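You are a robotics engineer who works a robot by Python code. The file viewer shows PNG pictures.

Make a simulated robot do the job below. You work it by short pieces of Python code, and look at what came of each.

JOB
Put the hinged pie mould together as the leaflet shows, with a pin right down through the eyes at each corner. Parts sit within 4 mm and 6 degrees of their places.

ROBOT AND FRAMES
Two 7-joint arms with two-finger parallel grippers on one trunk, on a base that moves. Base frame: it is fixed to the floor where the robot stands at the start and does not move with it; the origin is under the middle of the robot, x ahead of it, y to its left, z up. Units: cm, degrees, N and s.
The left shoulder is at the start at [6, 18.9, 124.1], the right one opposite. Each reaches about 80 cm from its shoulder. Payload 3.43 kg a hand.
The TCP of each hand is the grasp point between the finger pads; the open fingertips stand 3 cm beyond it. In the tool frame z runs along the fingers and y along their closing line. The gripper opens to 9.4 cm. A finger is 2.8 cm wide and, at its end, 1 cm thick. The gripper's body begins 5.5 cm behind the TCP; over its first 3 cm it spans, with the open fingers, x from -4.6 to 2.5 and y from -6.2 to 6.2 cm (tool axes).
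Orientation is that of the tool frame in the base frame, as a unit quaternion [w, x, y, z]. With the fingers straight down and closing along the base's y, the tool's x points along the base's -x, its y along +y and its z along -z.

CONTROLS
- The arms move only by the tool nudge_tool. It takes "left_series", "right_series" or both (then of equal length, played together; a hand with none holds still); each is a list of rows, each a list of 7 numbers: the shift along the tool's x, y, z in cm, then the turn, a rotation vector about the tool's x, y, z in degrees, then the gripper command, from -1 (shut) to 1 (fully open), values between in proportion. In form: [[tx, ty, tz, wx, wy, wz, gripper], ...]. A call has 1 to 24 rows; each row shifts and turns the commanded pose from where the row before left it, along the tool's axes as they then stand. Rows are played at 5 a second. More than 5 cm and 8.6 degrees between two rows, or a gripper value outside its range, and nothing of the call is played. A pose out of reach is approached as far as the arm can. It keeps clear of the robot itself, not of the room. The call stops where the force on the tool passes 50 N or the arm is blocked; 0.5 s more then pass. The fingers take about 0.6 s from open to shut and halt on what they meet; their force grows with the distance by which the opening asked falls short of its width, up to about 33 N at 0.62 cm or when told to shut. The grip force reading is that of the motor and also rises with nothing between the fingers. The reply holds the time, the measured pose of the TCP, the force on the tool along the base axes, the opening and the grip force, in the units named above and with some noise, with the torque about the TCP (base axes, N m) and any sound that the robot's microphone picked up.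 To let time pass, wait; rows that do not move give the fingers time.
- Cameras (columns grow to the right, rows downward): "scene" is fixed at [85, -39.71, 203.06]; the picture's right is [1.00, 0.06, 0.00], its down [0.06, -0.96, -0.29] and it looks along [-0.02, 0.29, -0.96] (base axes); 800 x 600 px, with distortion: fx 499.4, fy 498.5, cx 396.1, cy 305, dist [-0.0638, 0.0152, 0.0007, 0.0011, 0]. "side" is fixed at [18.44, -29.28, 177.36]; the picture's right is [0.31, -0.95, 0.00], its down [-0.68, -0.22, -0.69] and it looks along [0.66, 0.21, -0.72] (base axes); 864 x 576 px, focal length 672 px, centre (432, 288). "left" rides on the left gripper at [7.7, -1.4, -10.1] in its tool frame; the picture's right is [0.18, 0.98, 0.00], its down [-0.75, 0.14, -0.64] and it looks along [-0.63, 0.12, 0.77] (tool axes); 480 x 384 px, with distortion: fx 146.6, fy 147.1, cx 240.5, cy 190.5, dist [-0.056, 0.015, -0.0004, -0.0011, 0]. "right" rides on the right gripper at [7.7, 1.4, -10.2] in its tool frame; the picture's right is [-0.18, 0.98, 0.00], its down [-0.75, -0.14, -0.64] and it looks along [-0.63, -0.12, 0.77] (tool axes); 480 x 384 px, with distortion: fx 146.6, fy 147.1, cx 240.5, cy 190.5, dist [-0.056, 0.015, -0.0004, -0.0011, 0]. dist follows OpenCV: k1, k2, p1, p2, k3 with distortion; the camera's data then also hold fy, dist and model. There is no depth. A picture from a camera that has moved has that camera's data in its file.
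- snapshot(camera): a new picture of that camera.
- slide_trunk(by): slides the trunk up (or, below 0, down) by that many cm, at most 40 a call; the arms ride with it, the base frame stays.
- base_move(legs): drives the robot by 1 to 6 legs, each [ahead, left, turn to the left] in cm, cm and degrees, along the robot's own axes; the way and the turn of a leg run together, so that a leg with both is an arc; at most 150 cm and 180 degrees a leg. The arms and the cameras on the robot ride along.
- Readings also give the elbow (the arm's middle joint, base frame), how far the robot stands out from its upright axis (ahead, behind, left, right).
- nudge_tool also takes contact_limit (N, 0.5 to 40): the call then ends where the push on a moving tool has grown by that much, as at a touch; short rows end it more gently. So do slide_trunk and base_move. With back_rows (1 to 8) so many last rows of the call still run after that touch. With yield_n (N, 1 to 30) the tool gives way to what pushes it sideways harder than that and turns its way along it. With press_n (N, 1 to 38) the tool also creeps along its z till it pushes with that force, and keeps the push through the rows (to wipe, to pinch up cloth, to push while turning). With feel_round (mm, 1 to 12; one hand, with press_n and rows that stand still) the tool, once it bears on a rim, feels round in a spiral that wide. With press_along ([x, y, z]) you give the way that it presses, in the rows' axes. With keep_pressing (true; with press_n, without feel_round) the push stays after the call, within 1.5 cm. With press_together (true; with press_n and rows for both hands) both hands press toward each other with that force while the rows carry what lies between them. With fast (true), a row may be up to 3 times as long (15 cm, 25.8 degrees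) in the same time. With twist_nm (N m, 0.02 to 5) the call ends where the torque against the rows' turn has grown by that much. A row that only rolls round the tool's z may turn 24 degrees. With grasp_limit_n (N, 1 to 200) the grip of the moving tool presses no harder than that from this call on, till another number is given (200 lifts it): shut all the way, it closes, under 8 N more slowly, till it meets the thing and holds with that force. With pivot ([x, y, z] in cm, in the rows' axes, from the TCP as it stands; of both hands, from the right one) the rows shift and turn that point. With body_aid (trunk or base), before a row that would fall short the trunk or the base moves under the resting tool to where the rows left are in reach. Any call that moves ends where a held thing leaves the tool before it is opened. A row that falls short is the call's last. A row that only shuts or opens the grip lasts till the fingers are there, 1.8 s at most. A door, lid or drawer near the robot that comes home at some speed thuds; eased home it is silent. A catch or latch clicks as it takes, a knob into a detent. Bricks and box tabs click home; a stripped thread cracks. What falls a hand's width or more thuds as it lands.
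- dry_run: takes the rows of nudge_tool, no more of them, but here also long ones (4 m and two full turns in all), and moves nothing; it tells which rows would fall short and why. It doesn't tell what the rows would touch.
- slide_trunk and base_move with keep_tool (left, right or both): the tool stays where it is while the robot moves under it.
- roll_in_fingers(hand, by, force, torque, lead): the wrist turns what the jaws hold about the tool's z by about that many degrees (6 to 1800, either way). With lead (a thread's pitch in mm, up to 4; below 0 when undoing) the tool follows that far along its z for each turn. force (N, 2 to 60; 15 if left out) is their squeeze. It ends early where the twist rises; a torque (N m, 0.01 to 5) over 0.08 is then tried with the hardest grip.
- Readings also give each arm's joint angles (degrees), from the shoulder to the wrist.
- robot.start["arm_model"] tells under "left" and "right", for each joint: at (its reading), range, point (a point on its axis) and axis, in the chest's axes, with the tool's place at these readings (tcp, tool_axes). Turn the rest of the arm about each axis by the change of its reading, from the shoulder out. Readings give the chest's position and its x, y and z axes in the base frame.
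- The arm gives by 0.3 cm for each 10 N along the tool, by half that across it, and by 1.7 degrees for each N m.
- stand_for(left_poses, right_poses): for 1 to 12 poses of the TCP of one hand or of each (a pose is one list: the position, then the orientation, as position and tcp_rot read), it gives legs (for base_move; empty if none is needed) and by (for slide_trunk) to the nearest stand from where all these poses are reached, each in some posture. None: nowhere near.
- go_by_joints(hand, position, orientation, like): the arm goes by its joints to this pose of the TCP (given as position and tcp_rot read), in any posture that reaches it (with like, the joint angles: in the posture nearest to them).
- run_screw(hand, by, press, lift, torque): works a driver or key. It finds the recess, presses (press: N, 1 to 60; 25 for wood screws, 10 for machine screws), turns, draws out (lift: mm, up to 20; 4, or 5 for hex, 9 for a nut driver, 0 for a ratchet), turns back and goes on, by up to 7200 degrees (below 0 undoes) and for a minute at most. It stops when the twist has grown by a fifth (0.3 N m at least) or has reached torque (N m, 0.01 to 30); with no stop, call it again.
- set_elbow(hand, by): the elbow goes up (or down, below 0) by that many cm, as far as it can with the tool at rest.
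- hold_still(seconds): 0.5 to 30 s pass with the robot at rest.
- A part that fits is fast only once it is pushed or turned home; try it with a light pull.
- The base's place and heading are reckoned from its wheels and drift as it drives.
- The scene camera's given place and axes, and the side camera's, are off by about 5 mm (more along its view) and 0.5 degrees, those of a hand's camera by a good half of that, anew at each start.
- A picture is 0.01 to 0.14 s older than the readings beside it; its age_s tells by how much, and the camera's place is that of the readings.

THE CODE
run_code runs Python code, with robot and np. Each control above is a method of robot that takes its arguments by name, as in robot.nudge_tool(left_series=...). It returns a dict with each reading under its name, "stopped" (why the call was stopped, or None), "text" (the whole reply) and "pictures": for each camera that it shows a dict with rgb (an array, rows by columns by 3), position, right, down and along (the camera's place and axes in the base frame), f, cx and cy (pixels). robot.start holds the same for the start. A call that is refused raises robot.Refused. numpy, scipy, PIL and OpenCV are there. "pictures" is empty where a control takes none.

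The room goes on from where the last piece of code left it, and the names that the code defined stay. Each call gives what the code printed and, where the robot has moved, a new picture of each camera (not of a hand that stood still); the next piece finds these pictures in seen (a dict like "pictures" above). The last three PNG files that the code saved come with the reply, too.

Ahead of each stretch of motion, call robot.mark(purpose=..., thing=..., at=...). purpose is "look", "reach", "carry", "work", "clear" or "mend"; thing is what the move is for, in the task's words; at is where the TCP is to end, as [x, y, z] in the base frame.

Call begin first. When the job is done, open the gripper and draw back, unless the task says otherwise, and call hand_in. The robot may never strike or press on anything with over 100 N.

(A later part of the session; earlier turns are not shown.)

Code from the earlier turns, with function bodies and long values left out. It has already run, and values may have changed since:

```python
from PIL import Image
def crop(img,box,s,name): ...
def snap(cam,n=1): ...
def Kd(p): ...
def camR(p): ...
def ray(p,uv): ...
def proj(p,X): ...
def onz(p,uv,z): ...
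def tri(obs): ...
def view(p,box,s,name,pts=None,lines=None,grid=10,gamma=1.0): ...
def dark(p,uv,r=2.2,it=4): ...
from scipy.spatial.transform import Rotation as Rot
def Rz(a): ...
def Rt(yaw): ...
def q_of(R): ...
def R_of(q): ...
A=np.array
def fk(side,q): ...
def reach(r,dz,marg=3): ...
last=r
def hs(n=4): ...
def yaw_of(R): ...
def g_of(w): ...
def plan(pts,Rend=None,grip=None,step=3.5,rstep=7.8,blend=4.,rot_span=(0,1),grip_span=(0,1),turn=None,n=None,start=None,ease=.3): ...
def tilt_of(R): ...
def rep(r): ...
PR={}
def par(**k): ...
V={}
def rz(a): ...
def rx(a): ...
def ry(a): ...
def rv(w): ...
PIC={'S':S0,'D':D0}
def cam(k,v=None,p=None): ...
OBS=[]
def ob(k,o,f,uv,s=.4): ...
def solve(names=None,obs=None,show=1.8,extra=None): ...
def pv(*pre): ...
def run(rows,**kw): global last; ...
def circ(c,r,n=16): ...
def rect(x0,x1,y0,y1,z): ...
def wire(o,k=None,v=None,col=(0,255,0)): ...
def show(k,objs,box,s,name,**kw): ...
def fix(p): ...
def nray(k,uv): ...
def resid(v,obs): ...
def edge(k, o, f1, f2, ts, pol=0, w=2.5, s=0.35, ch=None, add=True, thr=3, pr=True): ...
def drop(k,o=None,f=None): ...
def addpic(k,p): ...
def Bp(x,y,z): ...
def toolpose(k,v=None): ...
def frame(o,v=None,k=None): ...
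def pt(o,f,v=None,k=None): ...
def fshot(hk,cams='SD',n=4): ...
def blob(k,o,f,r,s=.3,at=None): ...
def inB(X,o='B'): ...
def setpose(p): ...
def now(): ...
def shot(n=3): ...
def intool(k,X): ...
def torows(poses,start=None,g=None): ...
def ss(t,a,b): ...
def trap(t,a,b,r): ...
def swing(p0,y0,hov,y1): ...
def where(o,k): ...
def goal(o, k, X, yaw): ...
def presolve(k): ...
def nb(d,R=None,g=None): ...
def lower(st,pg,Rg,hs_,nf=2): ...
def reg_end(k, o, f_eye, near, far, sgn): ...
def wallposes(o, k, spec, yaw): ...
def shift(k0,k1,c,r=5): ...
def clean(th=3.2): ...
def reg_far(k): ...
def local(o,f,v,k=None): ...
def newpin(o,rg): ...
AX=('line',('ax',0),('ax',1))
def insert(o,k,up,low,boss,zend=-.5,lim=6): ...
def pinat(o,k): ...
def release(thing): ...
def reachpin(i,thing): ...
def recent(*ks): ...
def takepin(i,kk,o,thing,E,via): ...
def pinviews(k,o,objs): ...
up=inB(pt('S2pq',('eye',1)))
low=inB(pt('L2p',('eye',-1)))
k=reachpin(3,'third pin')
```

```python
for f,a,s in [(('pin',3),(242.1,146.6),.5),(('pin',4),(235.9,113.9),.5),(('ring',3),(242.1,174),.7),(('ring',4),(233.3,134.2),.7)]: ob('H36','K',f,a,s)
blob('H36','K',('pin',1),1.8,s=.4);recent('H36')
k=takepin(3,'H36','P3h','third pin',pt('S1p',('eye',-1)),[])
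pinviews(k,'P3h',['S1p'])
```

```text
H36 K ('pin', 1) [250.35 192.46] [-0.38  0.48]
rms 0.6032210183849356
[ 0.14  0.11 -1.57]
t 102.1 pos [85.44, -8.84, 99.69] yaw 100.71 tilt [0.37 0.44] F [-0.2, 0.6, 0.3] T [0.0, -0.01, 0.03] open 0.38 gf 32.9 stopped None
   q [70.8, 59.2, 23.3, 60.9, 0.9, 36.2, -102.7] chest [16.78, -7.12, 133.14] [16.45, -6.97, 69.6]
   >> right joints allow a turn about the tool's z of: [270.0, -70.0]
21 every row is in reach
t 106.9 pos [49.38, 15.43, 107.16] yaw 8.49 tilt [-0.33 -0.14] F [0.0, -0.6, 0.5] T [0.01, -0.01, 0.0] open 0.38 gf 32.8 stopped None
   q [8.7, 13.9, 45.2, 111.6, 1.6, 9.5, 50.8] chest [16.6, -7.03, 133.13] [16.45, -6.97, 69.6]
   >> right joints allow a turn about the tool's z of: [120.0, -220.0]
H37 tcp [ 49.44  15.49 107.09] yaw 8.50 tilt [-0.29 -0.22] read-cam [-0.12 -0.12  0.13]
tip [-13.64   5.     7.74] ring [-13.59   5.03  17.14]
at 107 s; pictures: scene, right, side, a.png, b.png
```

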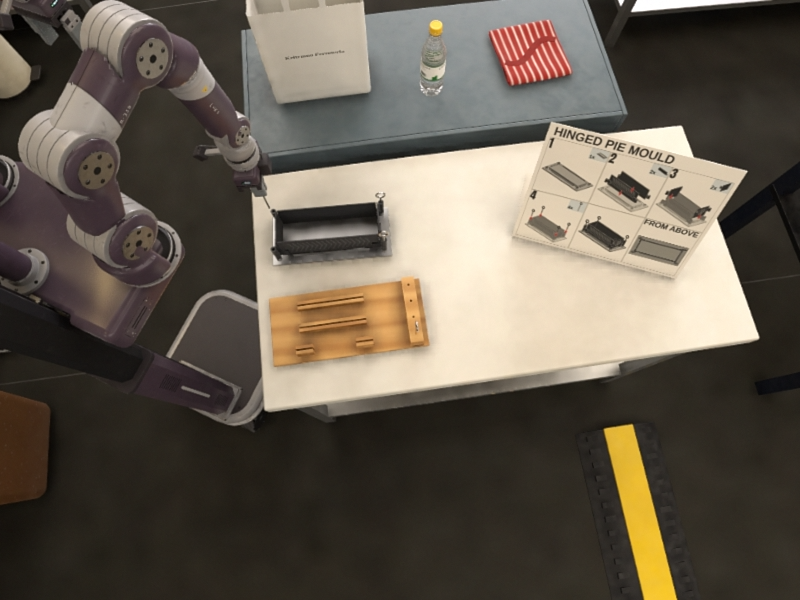

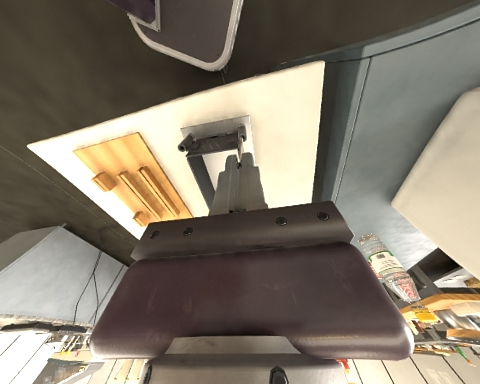

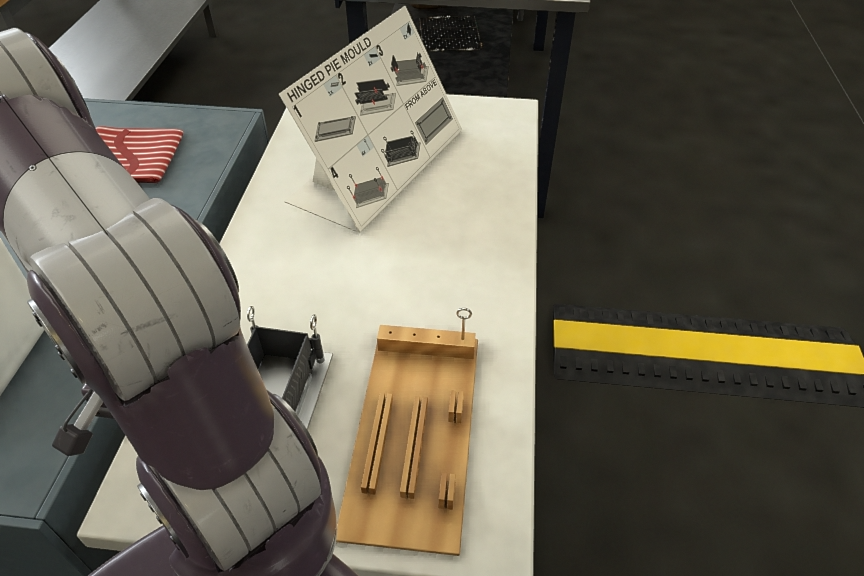

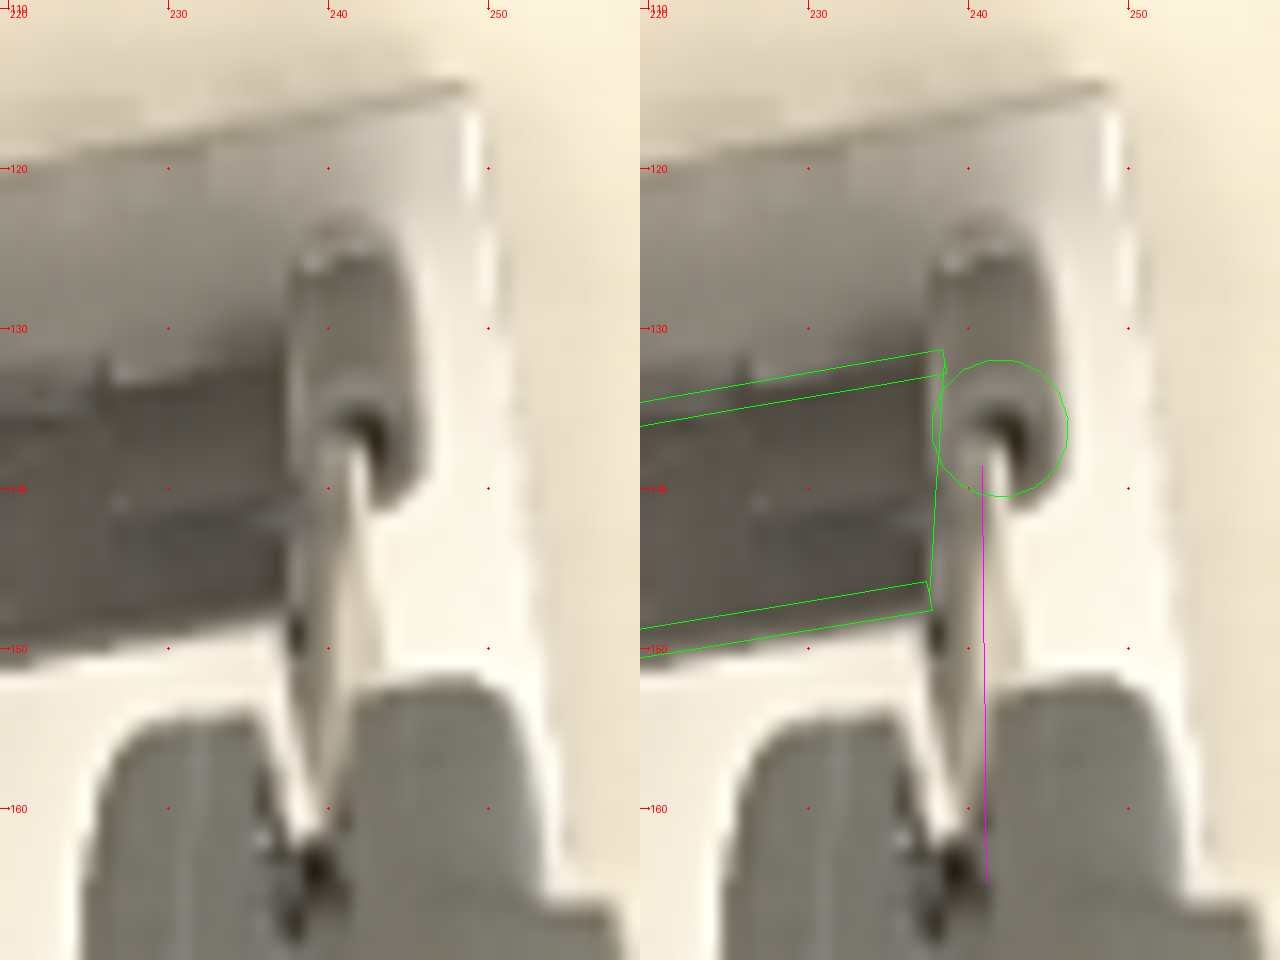

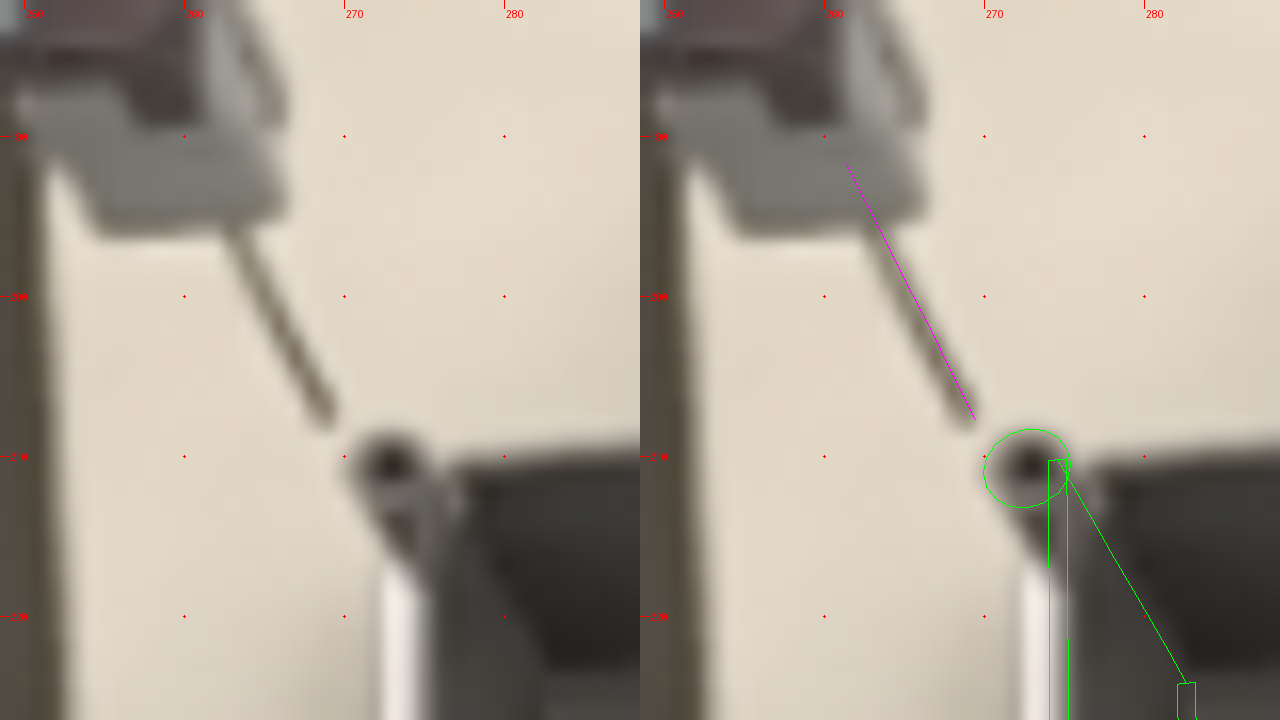

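```python
par(S1pq_x=(V['S1p_x'],.06),S1pq_y=(V['S1p_y'],.1),S1pq_a=(V['S1p_a'],.5),S1pq_l=(V['S1p_l'],1))
ob('S37','P3h',('ax',1),(269.0,208.0),.4);ob('S37','P3h',AX,(263.4,196.5),.3);ob('H37','P3h',('ax',1),(240.9,137.8),.5);ob('H37','P3h',AX,(240.6,150),.5)
ob('H37','S1pq',('eye',-1),(242.2,137.0),.4);ob('H37','B',('plate',-1,1),(249.3,115.3),.5);blob('H37','S1pq',('eye',1),2)
blob('S37','S1pq',('eye',-1),1.6);blob('S37','S1pq',('eye',1),1.6)
for nm,c in [('plate NR',(272,264)),('plate FR',(391,255))]: print(nm,*shift('S12','S37',c,3))
recent('H37','P3h','S1pq');pinat('P3h','H37');up=inB(pt('S1pq',('eye',-1)));low=inB(pt('L2p',('eye',1)));print(up,low)
def approach(o,k,up,z=6.75):
    st=toolpose(k);tip=pt(o,('ax',1),None,k);ring=pt(o,('ax',0),None,k);a=(ring-tip)/np.linalg.norm(ring-tip);w=np.cross(a,[0,0,1.]);g=Bp(up[0],up[1],z);P_=[]
    for f,h in [(.4,.3),(.85,.7),(1,1)]:
        Q=Rot.from_rotvec(w*f).as_matrix();P_.append((tip+(g-tip)*A([f,f,h])+Q@(st[0]-tip),Q@st[1]))
    run(torows(P_,st),contact_limit=4)
approach('P3h','H37',up)
k=shot();fshot(k,'S');pinat('P3h',k);pinviews(k,'P3h',['S1pq'])
```

```text
H37 S1pq ('eye', 1) [181.6  147.65] [-0.07  0.74]
S37 S1pq ('eye', -1) [273.04 210.63] [ 0.35 -0.14]
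S37 S1pq ('eye', 1) [272.85 248.86] [-0.04  0.13]
plate NR [-0.   -0.06] 0.9
plate FR [-0.2  -0.12] 2.6
rms 0.3808068433475424
tip [-13.77   4.98   7.69] ring [-13.65   5.02  17.09]
[-13.24   5.1    5.9 ] [-13.13   5.1    3.54]
t 108.5 pos [49.76, 15.54, 105.95] yaw 8.02 tilt [0.44 0.26] F [-1.0, 0.6, -0.1] T [0.02, 0.0, -0.03] open 0.38 gf 32.7 stopped None
   q [9.1, 15.5, 46.1, 110.7, -2.1, 7.2, 54.6] chest [16.61, -7.0, 133.13] [16.45, -6.97, 69.6]
   >> right joints allow a turn about the tool's z of: [110.0, -360.0]
H38 tcp [ 49.76  15.55 106.02] yaw 7.99 tilt [0.45 0.18] read-cam [-0.01 -0.02 -0.13]
tip [-13.25   5.06   6.64] ring [-13.27   5.04  16.04]
at 109 s; pictures: scene, right, side, a.png, b.png
```

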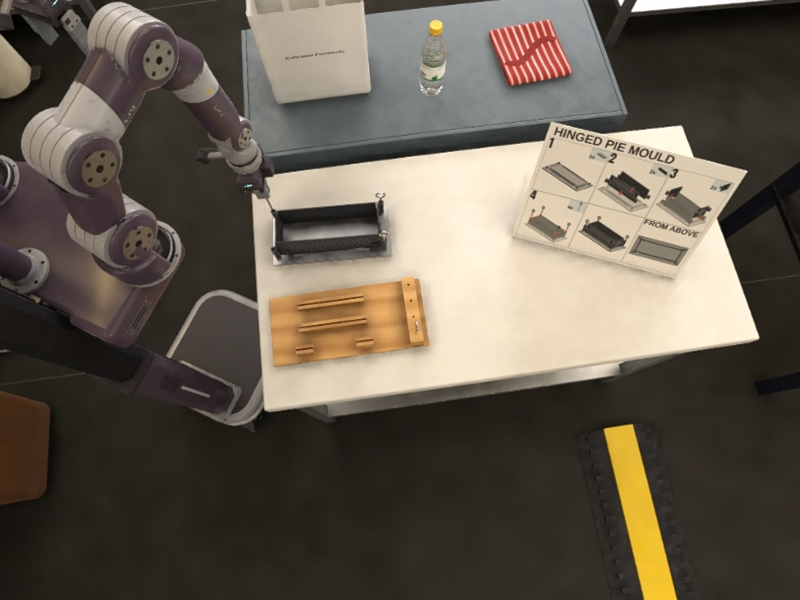

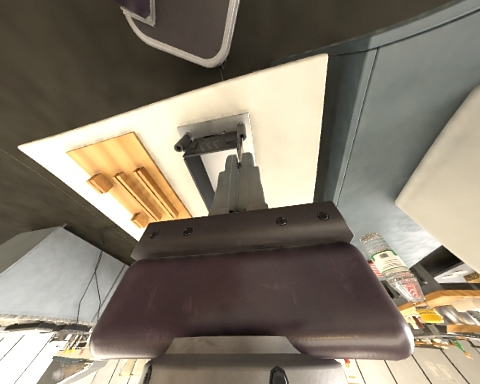

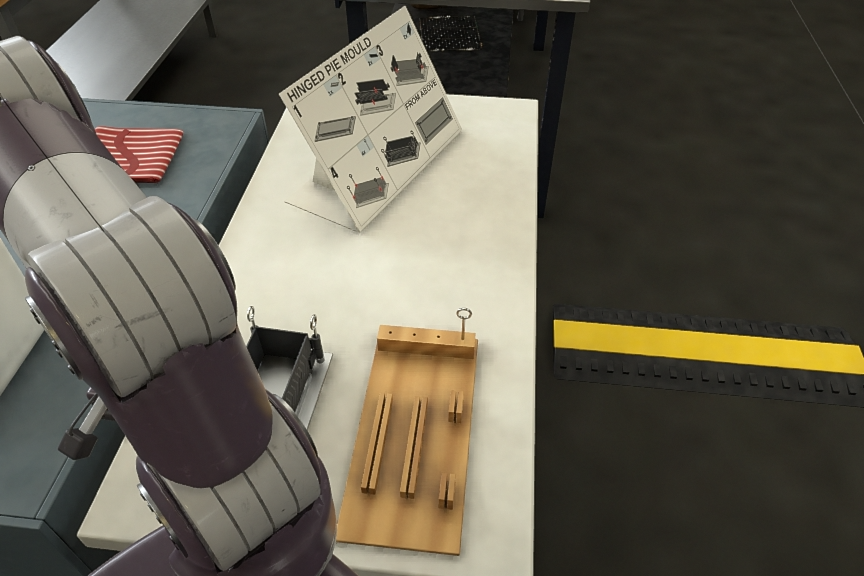

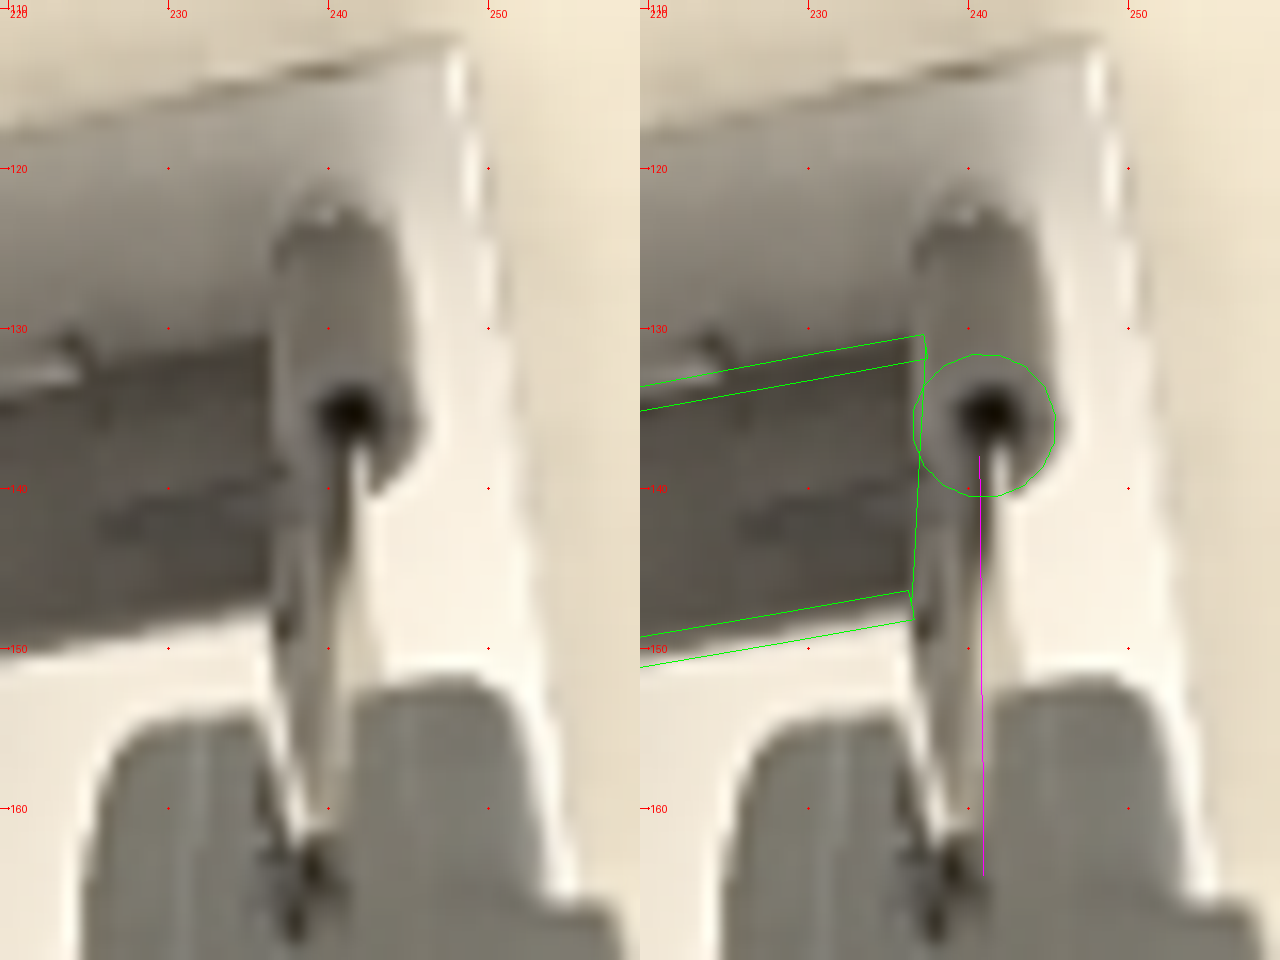

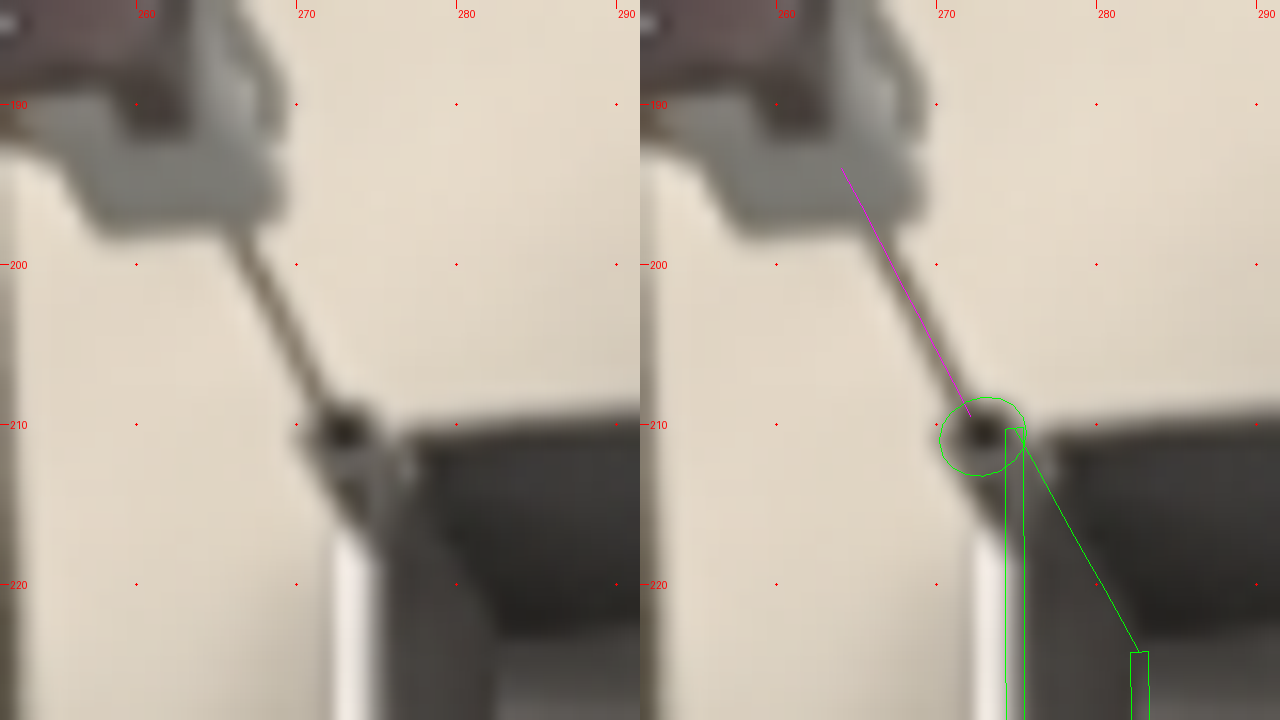

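```python
ob('H38','S1pq',('eye',-1),(241.2,135.5),.4);ob('S38','P3h',AX,(266.7,199),.3);ob('S38','P3h',AX,(271,207),.3);blob('H38','S1pq',('eye',1),2)
recent('H38');pinat('P3h','H38')
def insert(o,k,up,low,boss,zend=-.45,lim=6):
    st=toolpose(k);tip=pt(o,('ax',1),None,k);ring=pt(o,('ax',0),None,k);a=(ring-tip)/np.linalg.norm(ring-tip);w=np.cross(a,[0,0,1.])
    t0=inB(tip);mid=(low[:2]+A(boss))/2;m1=low[:2]*.7+up[:2]*.3;za=min(6.6,t0[2]-.3)
    zs=[t0[2]-.25];
    while zs[-1]>.55: zs.append(zs[-1]-(.4 if zs[-1]>5.6 else .48))
    while zs[-1]>zend: zs.append(zs[-1]-.25)
    P_=[]
    for z in zs:
        xy=[np.interp(z,[1.7,3.3,4.0,5.3,za,t0[2]],[mid[i],m1[i],m1[i],up[i],up[i],t0[i]]) for i in (0,1)]
        Q=Rot.from_rotvec(w*np.interp(z,[za,t0[2]],[1,0])).as_matrix();P_.append((Bp(*xy,z)+Q@(st[0]-tip),Q@st[1]))
    print(len(zs));run(torows(P_,st),contact_limit=lim)
robot.mark(purpose='work',thing='third pin',at=[float(x) for x in Bp(-13.3,5.1,11.1)])
insert('P3h','H38',up,low,(-V['EX'],V['EY']))
k=shot();pinat('P3h',k)
view(PIC[k],(130,90,290,210),7,'a.png',gamma=.7)
```

```text
H38 S1pq ('eye', 1) [178.44 147.69] [ 0.44 -0.14]
rms 0.4632986108664314
tip [-13.22   5.02   6.66] ring [-13.25   5.01  16.06]
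18
t 112.4 pos [49.98, 15.58, 99.34] yaw 8.15 tilt [0.11 0.01] F [-0.9, -0.1, 0.9] T [-0.05, 0.03, 0.0] open 0.38 gf 33.5 stopped stopped in row 17 (right hand): the force on the tool changed by as much as was asked; the commanded pose now lies on the row's line, as far along as the tool got
   q [9.4, 25.2, 54.6, 98.8, -8.0, 1.2, 60.2] chest [16.66, -6.98, 133.13] [16.45, -6.97, 69.6]
   >> right joints allow a turn about the tool's z of: [280.0, -360.0]
   >> stopped in row 17 (right hand): the force on the tool changed by as much as was asked; the commanded pose now lies on the row's line, as far along as the tool got
H39 tcp [49.98 15.59 99.37] yaw 8.07 tilt [ 0.19 -0.06] read-cam [ 0.01 -0.02 -0.06]
tip [-13.09   5.03  -0.01] ring [-13.07   5.05   9.39]
at 112 s; pictures: scene, right, side, a.png
```

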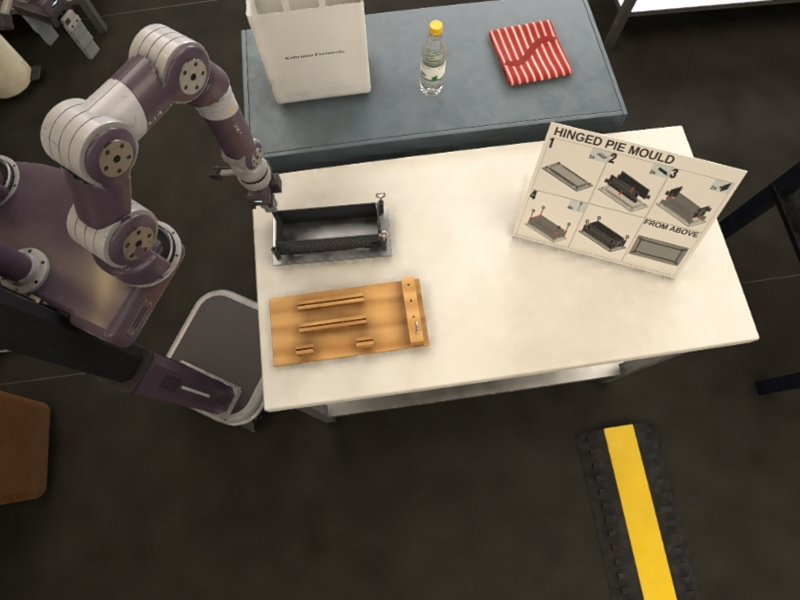

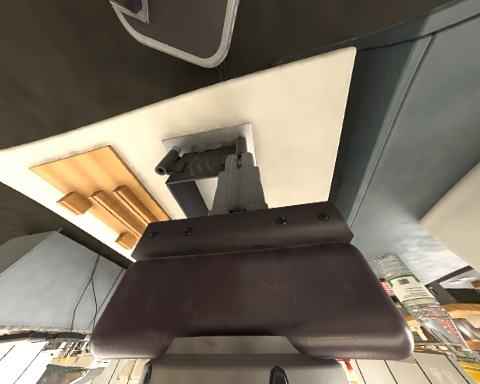

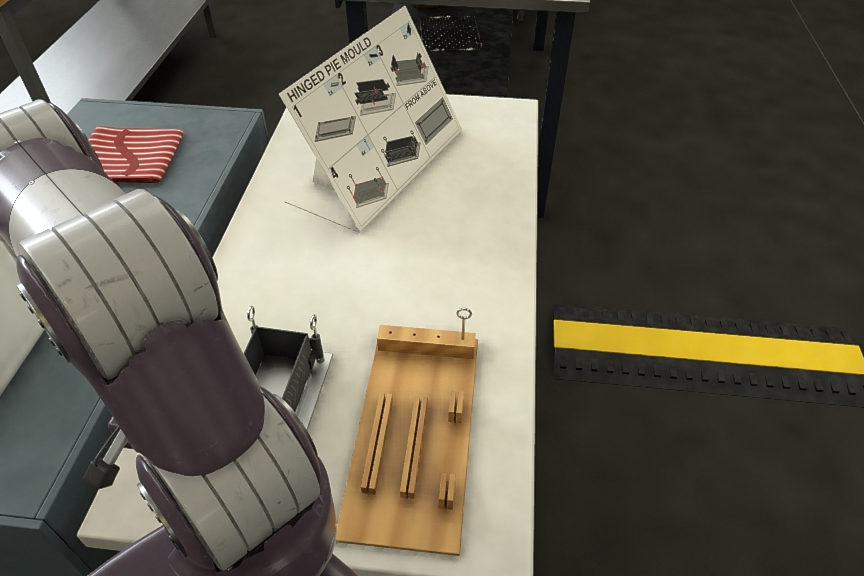

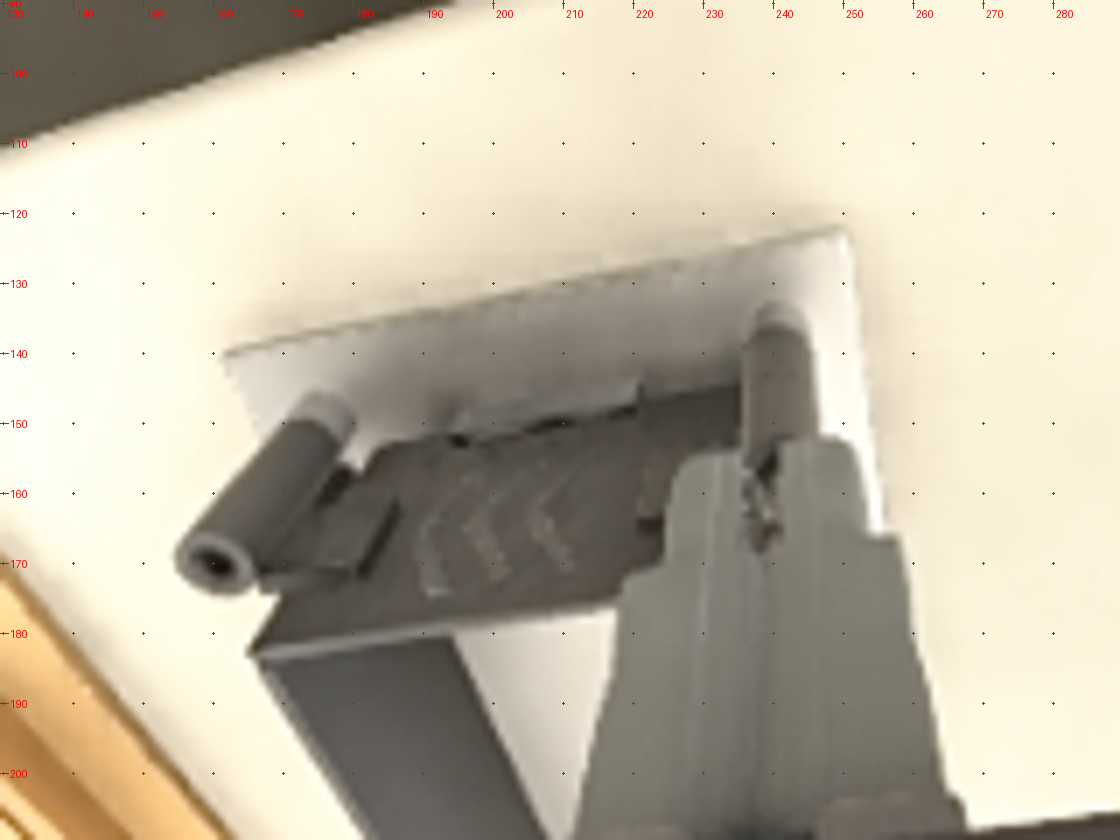

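```python
release('third pin')
k=reachpin(4,'fourth pin');fshot(k,'S')
show(k,['K'],(190,90,280,215),8,'b.png',gamma=.8)
show('S'+k[1:],['L2p','L1p','S1pq'],(255,180,405,280),9,'c.png',gamma=.6)
```

```text
t 113.6 pos [50.04, 15.65, 99.71] yaw 8.26 tilt [ 0.12 -0.11] F [0.9, 0.1, 0.2] T [0.02, -0.01, 0.02] open 2.98 gf 0.0 stopped None
   q [9.4, 25.1, 53.6, 99.4, -7.5, 1.7, 59.6] chest [16.66, -7.0, 133.14] [16.45, -6.97, 69.6]
   >> right joints allow a turn about the tool's z of: [280.0, -360.0]
20 every row is in reach
t 118.8 pos [86.32, -12.74, 99.94] yaw 101.20 tilt [0.04 0.41] F [-1.2, 0.0, 0.0] T [0.01, 0.02, 0.02] open 2.98 gf 0.1 stopped None
   q [75.0, 62.1, 19.7, 59.4, 0.5, 38.7, -106.8] chest [16.82, -7.28, 133.14] [16.45, -6.97, 69.6]
   >> right joints allow a turn about the tool's z of: [270.0, -60.0]
H40 tcp [ 86.33 -12.81  99.92] yaw 101.17 tilt [0.11 0.39] read-cam [-0.02  0.14  0.05]
[ 0.07  0.12 -1.81] [ 0.03  0.14 -8.16]
at 119 s; pictures: scene, right, side, b.png, c.png
```

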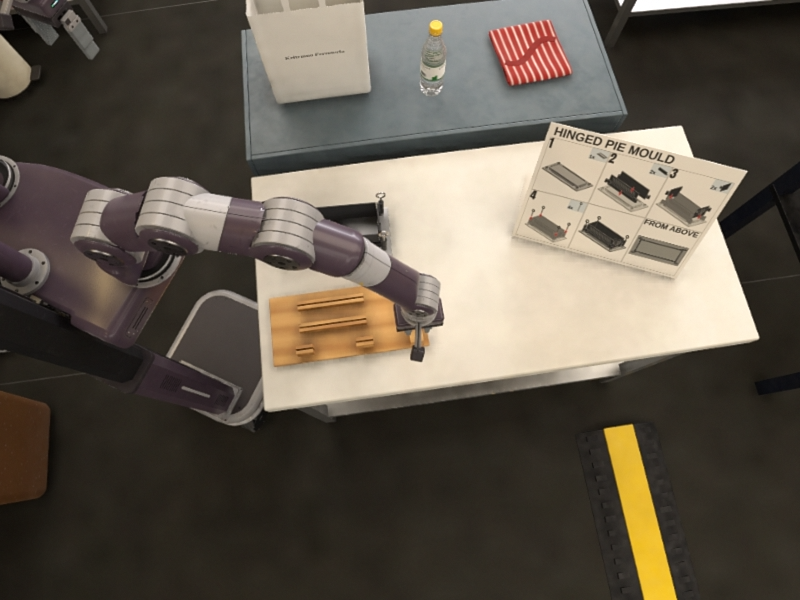

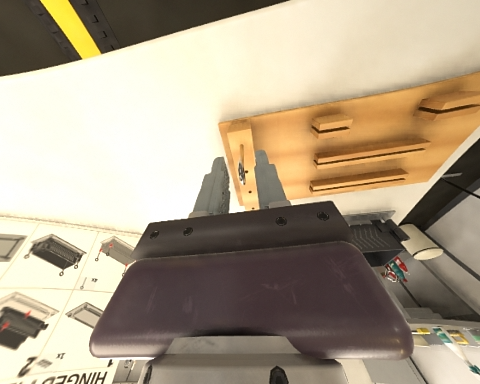

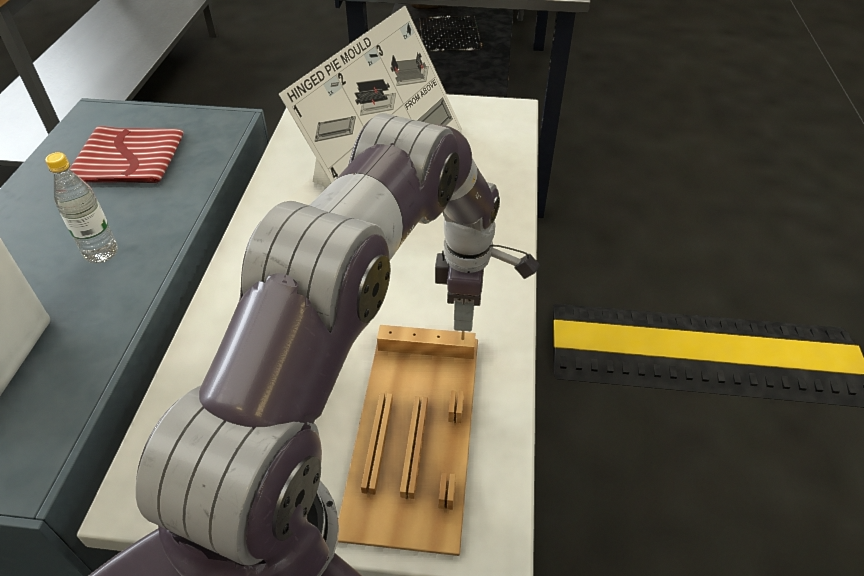

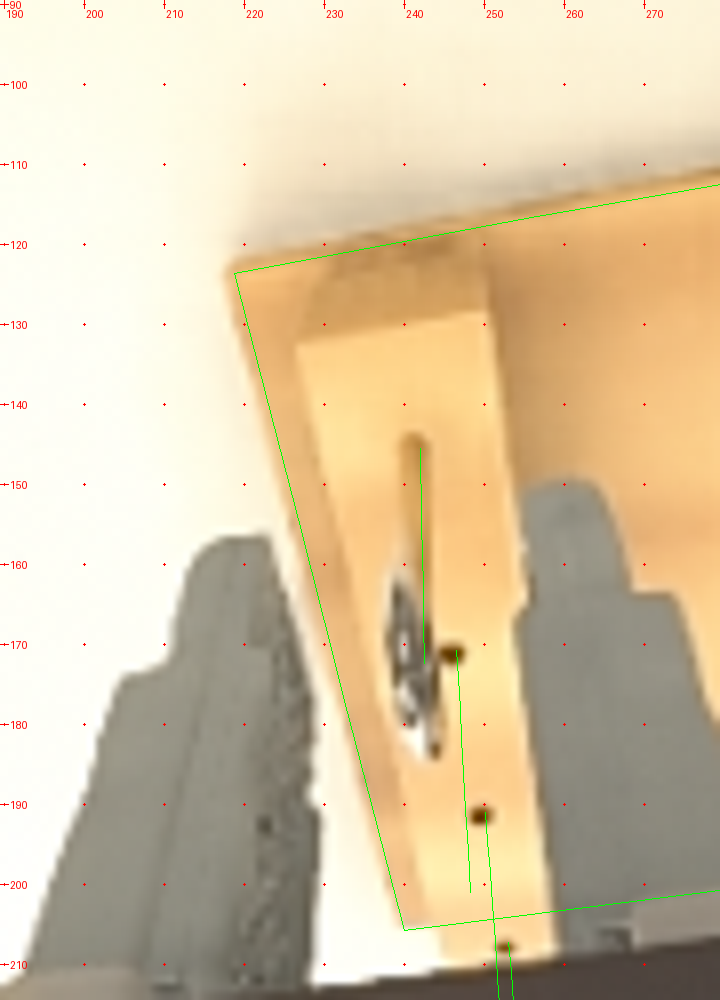

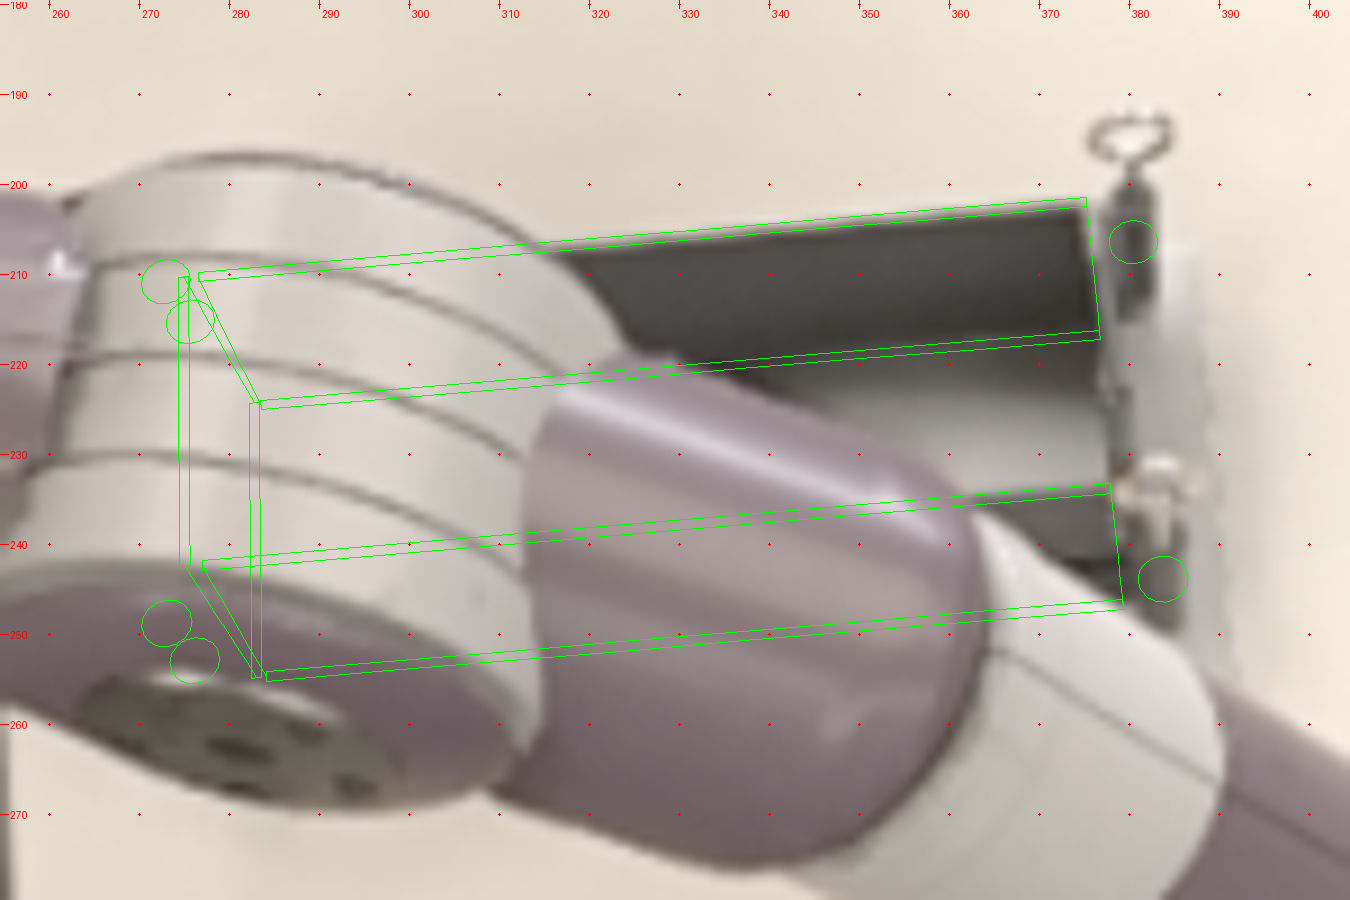

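```python
for f,a,s in [(('pin',4),(241.2,145.4),.5),(('ring',4),(241.1,171.8),.7)]: ob('H40','K',f,a,s)
blob('H40','K',('pin',2),1.8,s=.4);recent('H40')
k=takepin(4,'H40','P4h','fourth pin',pt('S1pq',('eye',1))+A([.2,.05,0]),[])
pinviews(k,'P4h',['S1pq'])
```

```text
H40 K ('pin', 2) [249.6  191.55] [-0.6   0.55]
rms 0.7722699369585169
[ 0.06  0.05 -1.8 ]
t 119.8 pos [86.21, -12.58, 99.81] yaw 101.20 tilt [-0.03  0.32] F [-0.3, -0.3, 0.5] T [0.01, -0.01, -0.02] open 0.37 gf 32.6 stopped None
   q [75.0, 62.0, 19.8, 59.5, 0.4, 38.7, -106.8] chest [16.82, -7.28, 133.13] [16.45, -6.97, 69.6]
   >> right joints allow a turn about the tool's z of: [270.0, -60.0]
19 every row is in reach
t 124.8 pos [51.53, 5.64, 107.12] yaw 8.02 tilt [-0.1  -0.24] F [0.3, -0.3, -0.2] T [-0.02, -0.02, 0.0] open 0.37 gf 32.7 stopped None
   q [27.2, 3.9, 53.2, 121.4, -1.9, 1.7, 36.3] chest [16.61, -6.98, 133.15] [16.45, -6.97, 69.6]
   >> right joints allow a turn about the tool's z of: [300.0, -20.0]
H41 tcp [ 51.56   5.69 107.16] yaw 7.98 tilt [-0.08 -0.23] read-cam [-0.07 -0.11 -0.08]
tip [-12.94  -5.     7.58] ring [-12.92  -4.97  16.98]
at 125 s; pictures: scene, right, side, a.png, b.png
```

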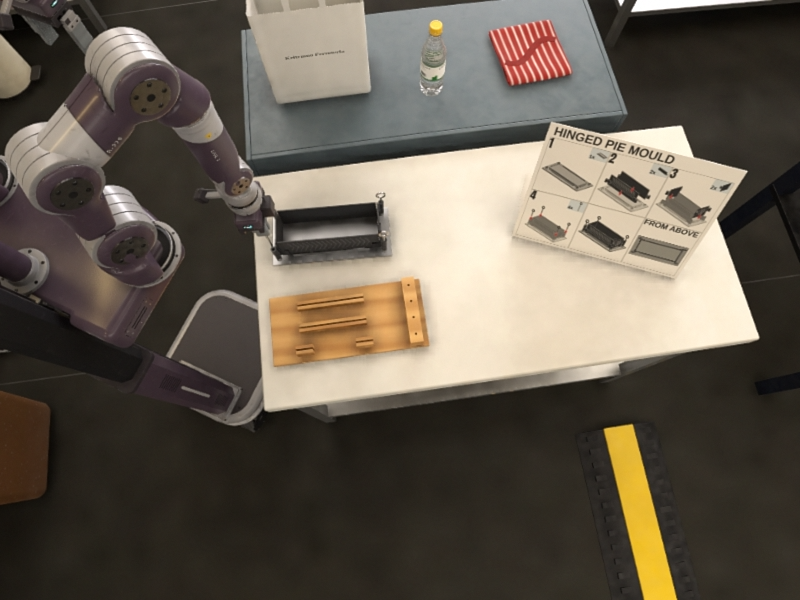

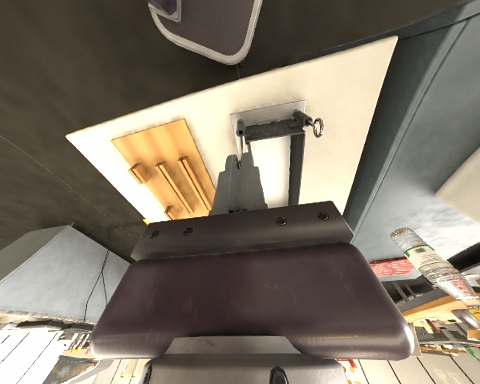

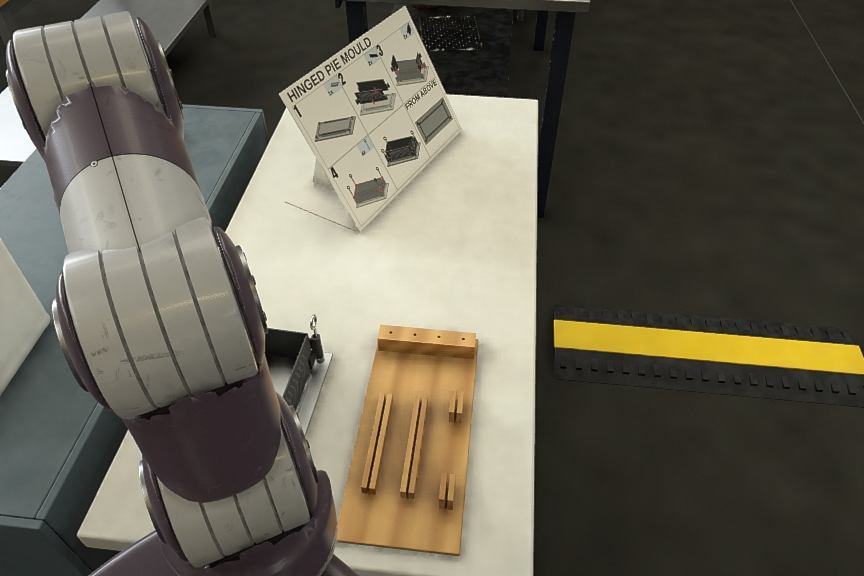

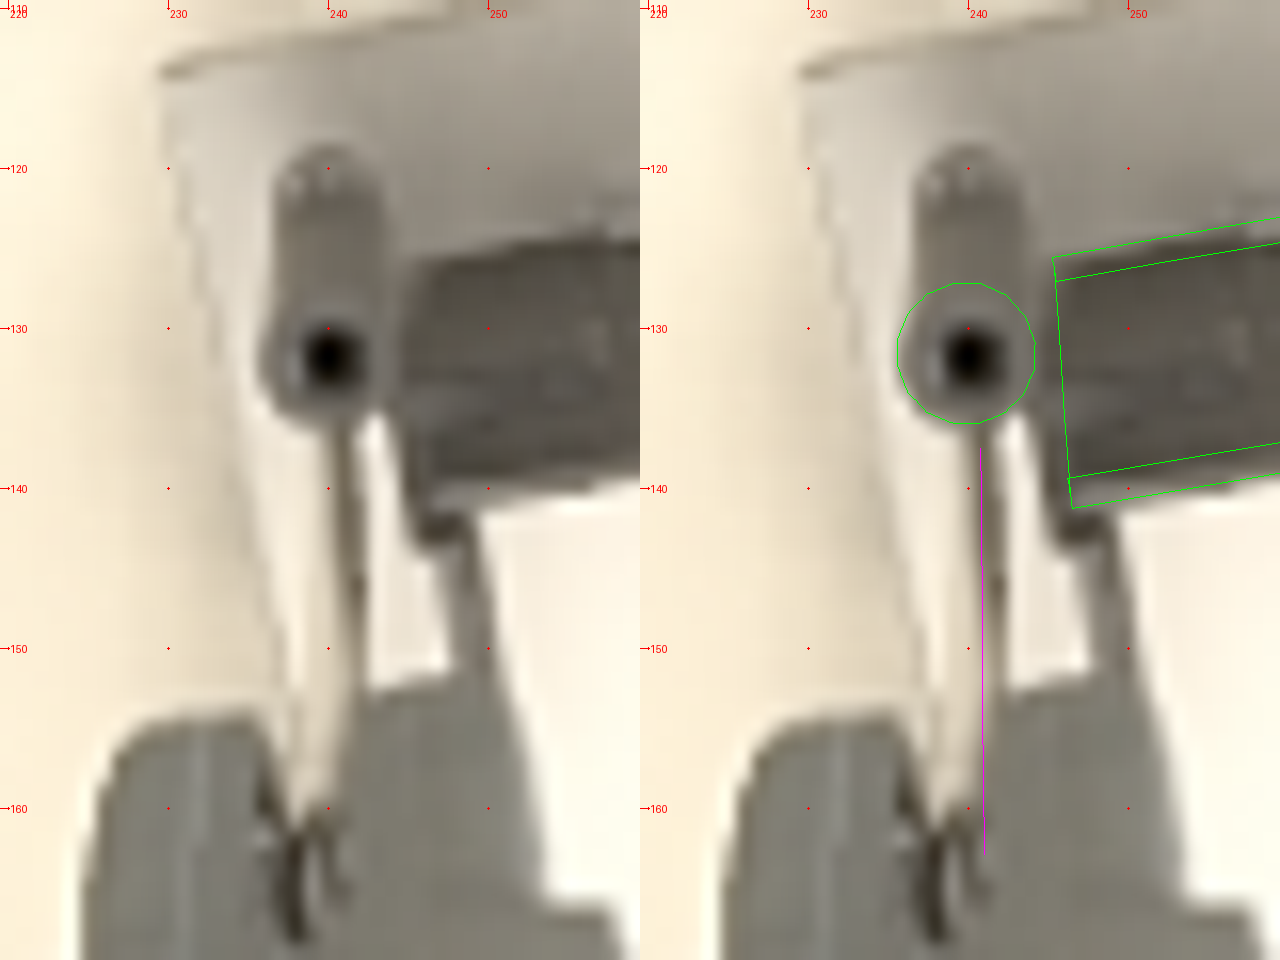

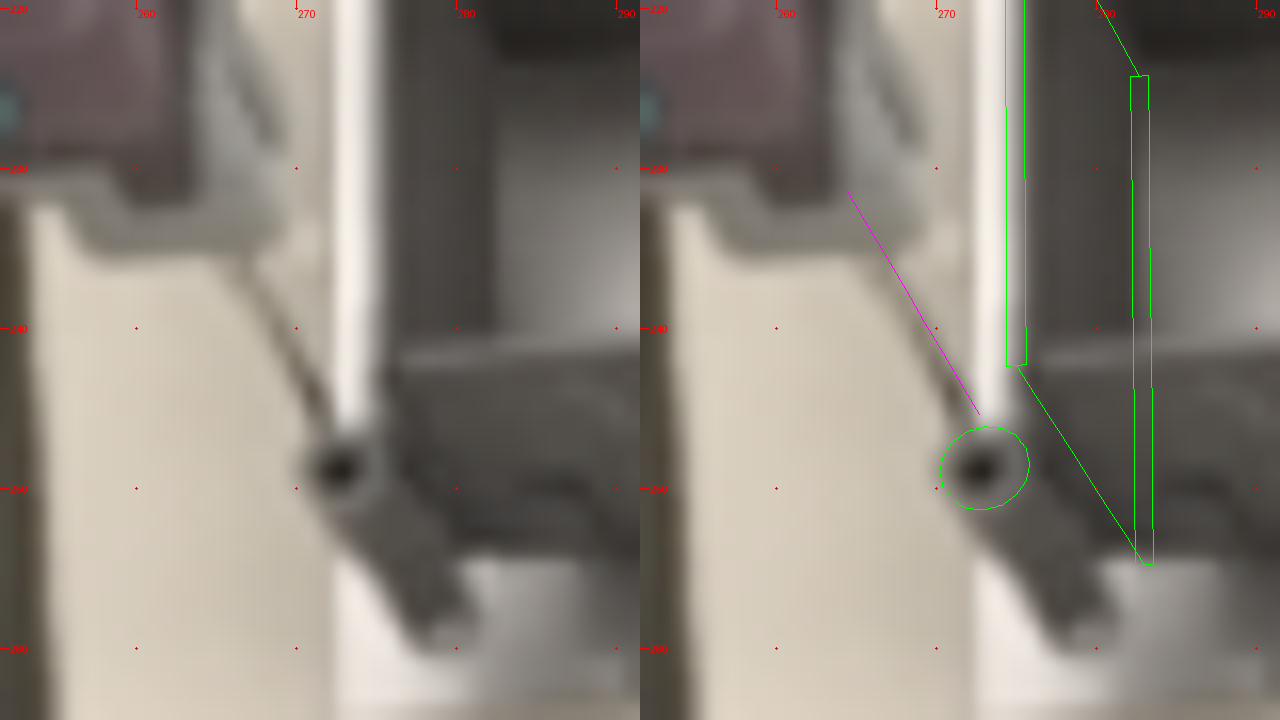

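```python
par(S1pr_x=(V['S1pq_x'],.06),S1pr_y=(V['S1pq_y'],.1),S1pr_a=(V['S1pq_a'],.5),S1pr_l=(V['S1pq_l'],1))
ob('S41','P4h',AX,(267.6,238),.35);ob('S41','P4h',AX,(271.5,244),.35);ob('H41','P4h',AX,(240.7,139),.4)
blob('H41','S1pr',('eye',1),2);blob('S41','S1pr',('eye',1),1.6);ob('H41','B',('plate',-1,-1),(229.4,114.2),.5)
recent('H41','P4h','S1pr');pinat('P4h','H41');up=inB(pt('S1pr',('eye',1)));low=inB(pt('L1p',('eye',-1)));print(up,low)
approach('P4h','H41',up)
k=shot();fshot(k,'S');pinat('P4h',k);pinviews(k,'P4h',['S1pr'])
```

```text
H41 S1pr ('eye', 1) [240.12 131.88] [0.24 0.22]
S41 S1pr ('eye', 1) [272.78 248.89] [-0.26  0.13]
rms 0.40285424731026115
tip [-13.04  -5.02   7.56] ring [-13.    -4.98  16.96]
[-13.3   -5.08   5.89] [-13.09  -5.18   3.54]
t 126.7 pos [51.09, 5.48, 106.36] yaw 8.02 tilt [0.21 0.24] F [0.0, -0.2, 0.1] T [0.01, -0.02, 0.03] open 0.37 gf 33.0 stopped None
   q [27.2, 1.8, 58.7, 118.9, -5.9, 0.2, 40.3] chest [16.59, -6.98, 133.15] [16.45, -6.97, 69.6]
   >> right joints allow a turn about the tool's z of: [300.0, -20.0]
H42 tcp [ 51.14   5.41 106.37] yaw 8.02 tilt [0.25 0.19] read-cam [-0.1   0.15 -0.03]
tip [-13.37  -5.17   6.79] ring [-13.4   -5.19  16.19]
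at 127 s; pictures: scene, right, side, a.png, b.png
```

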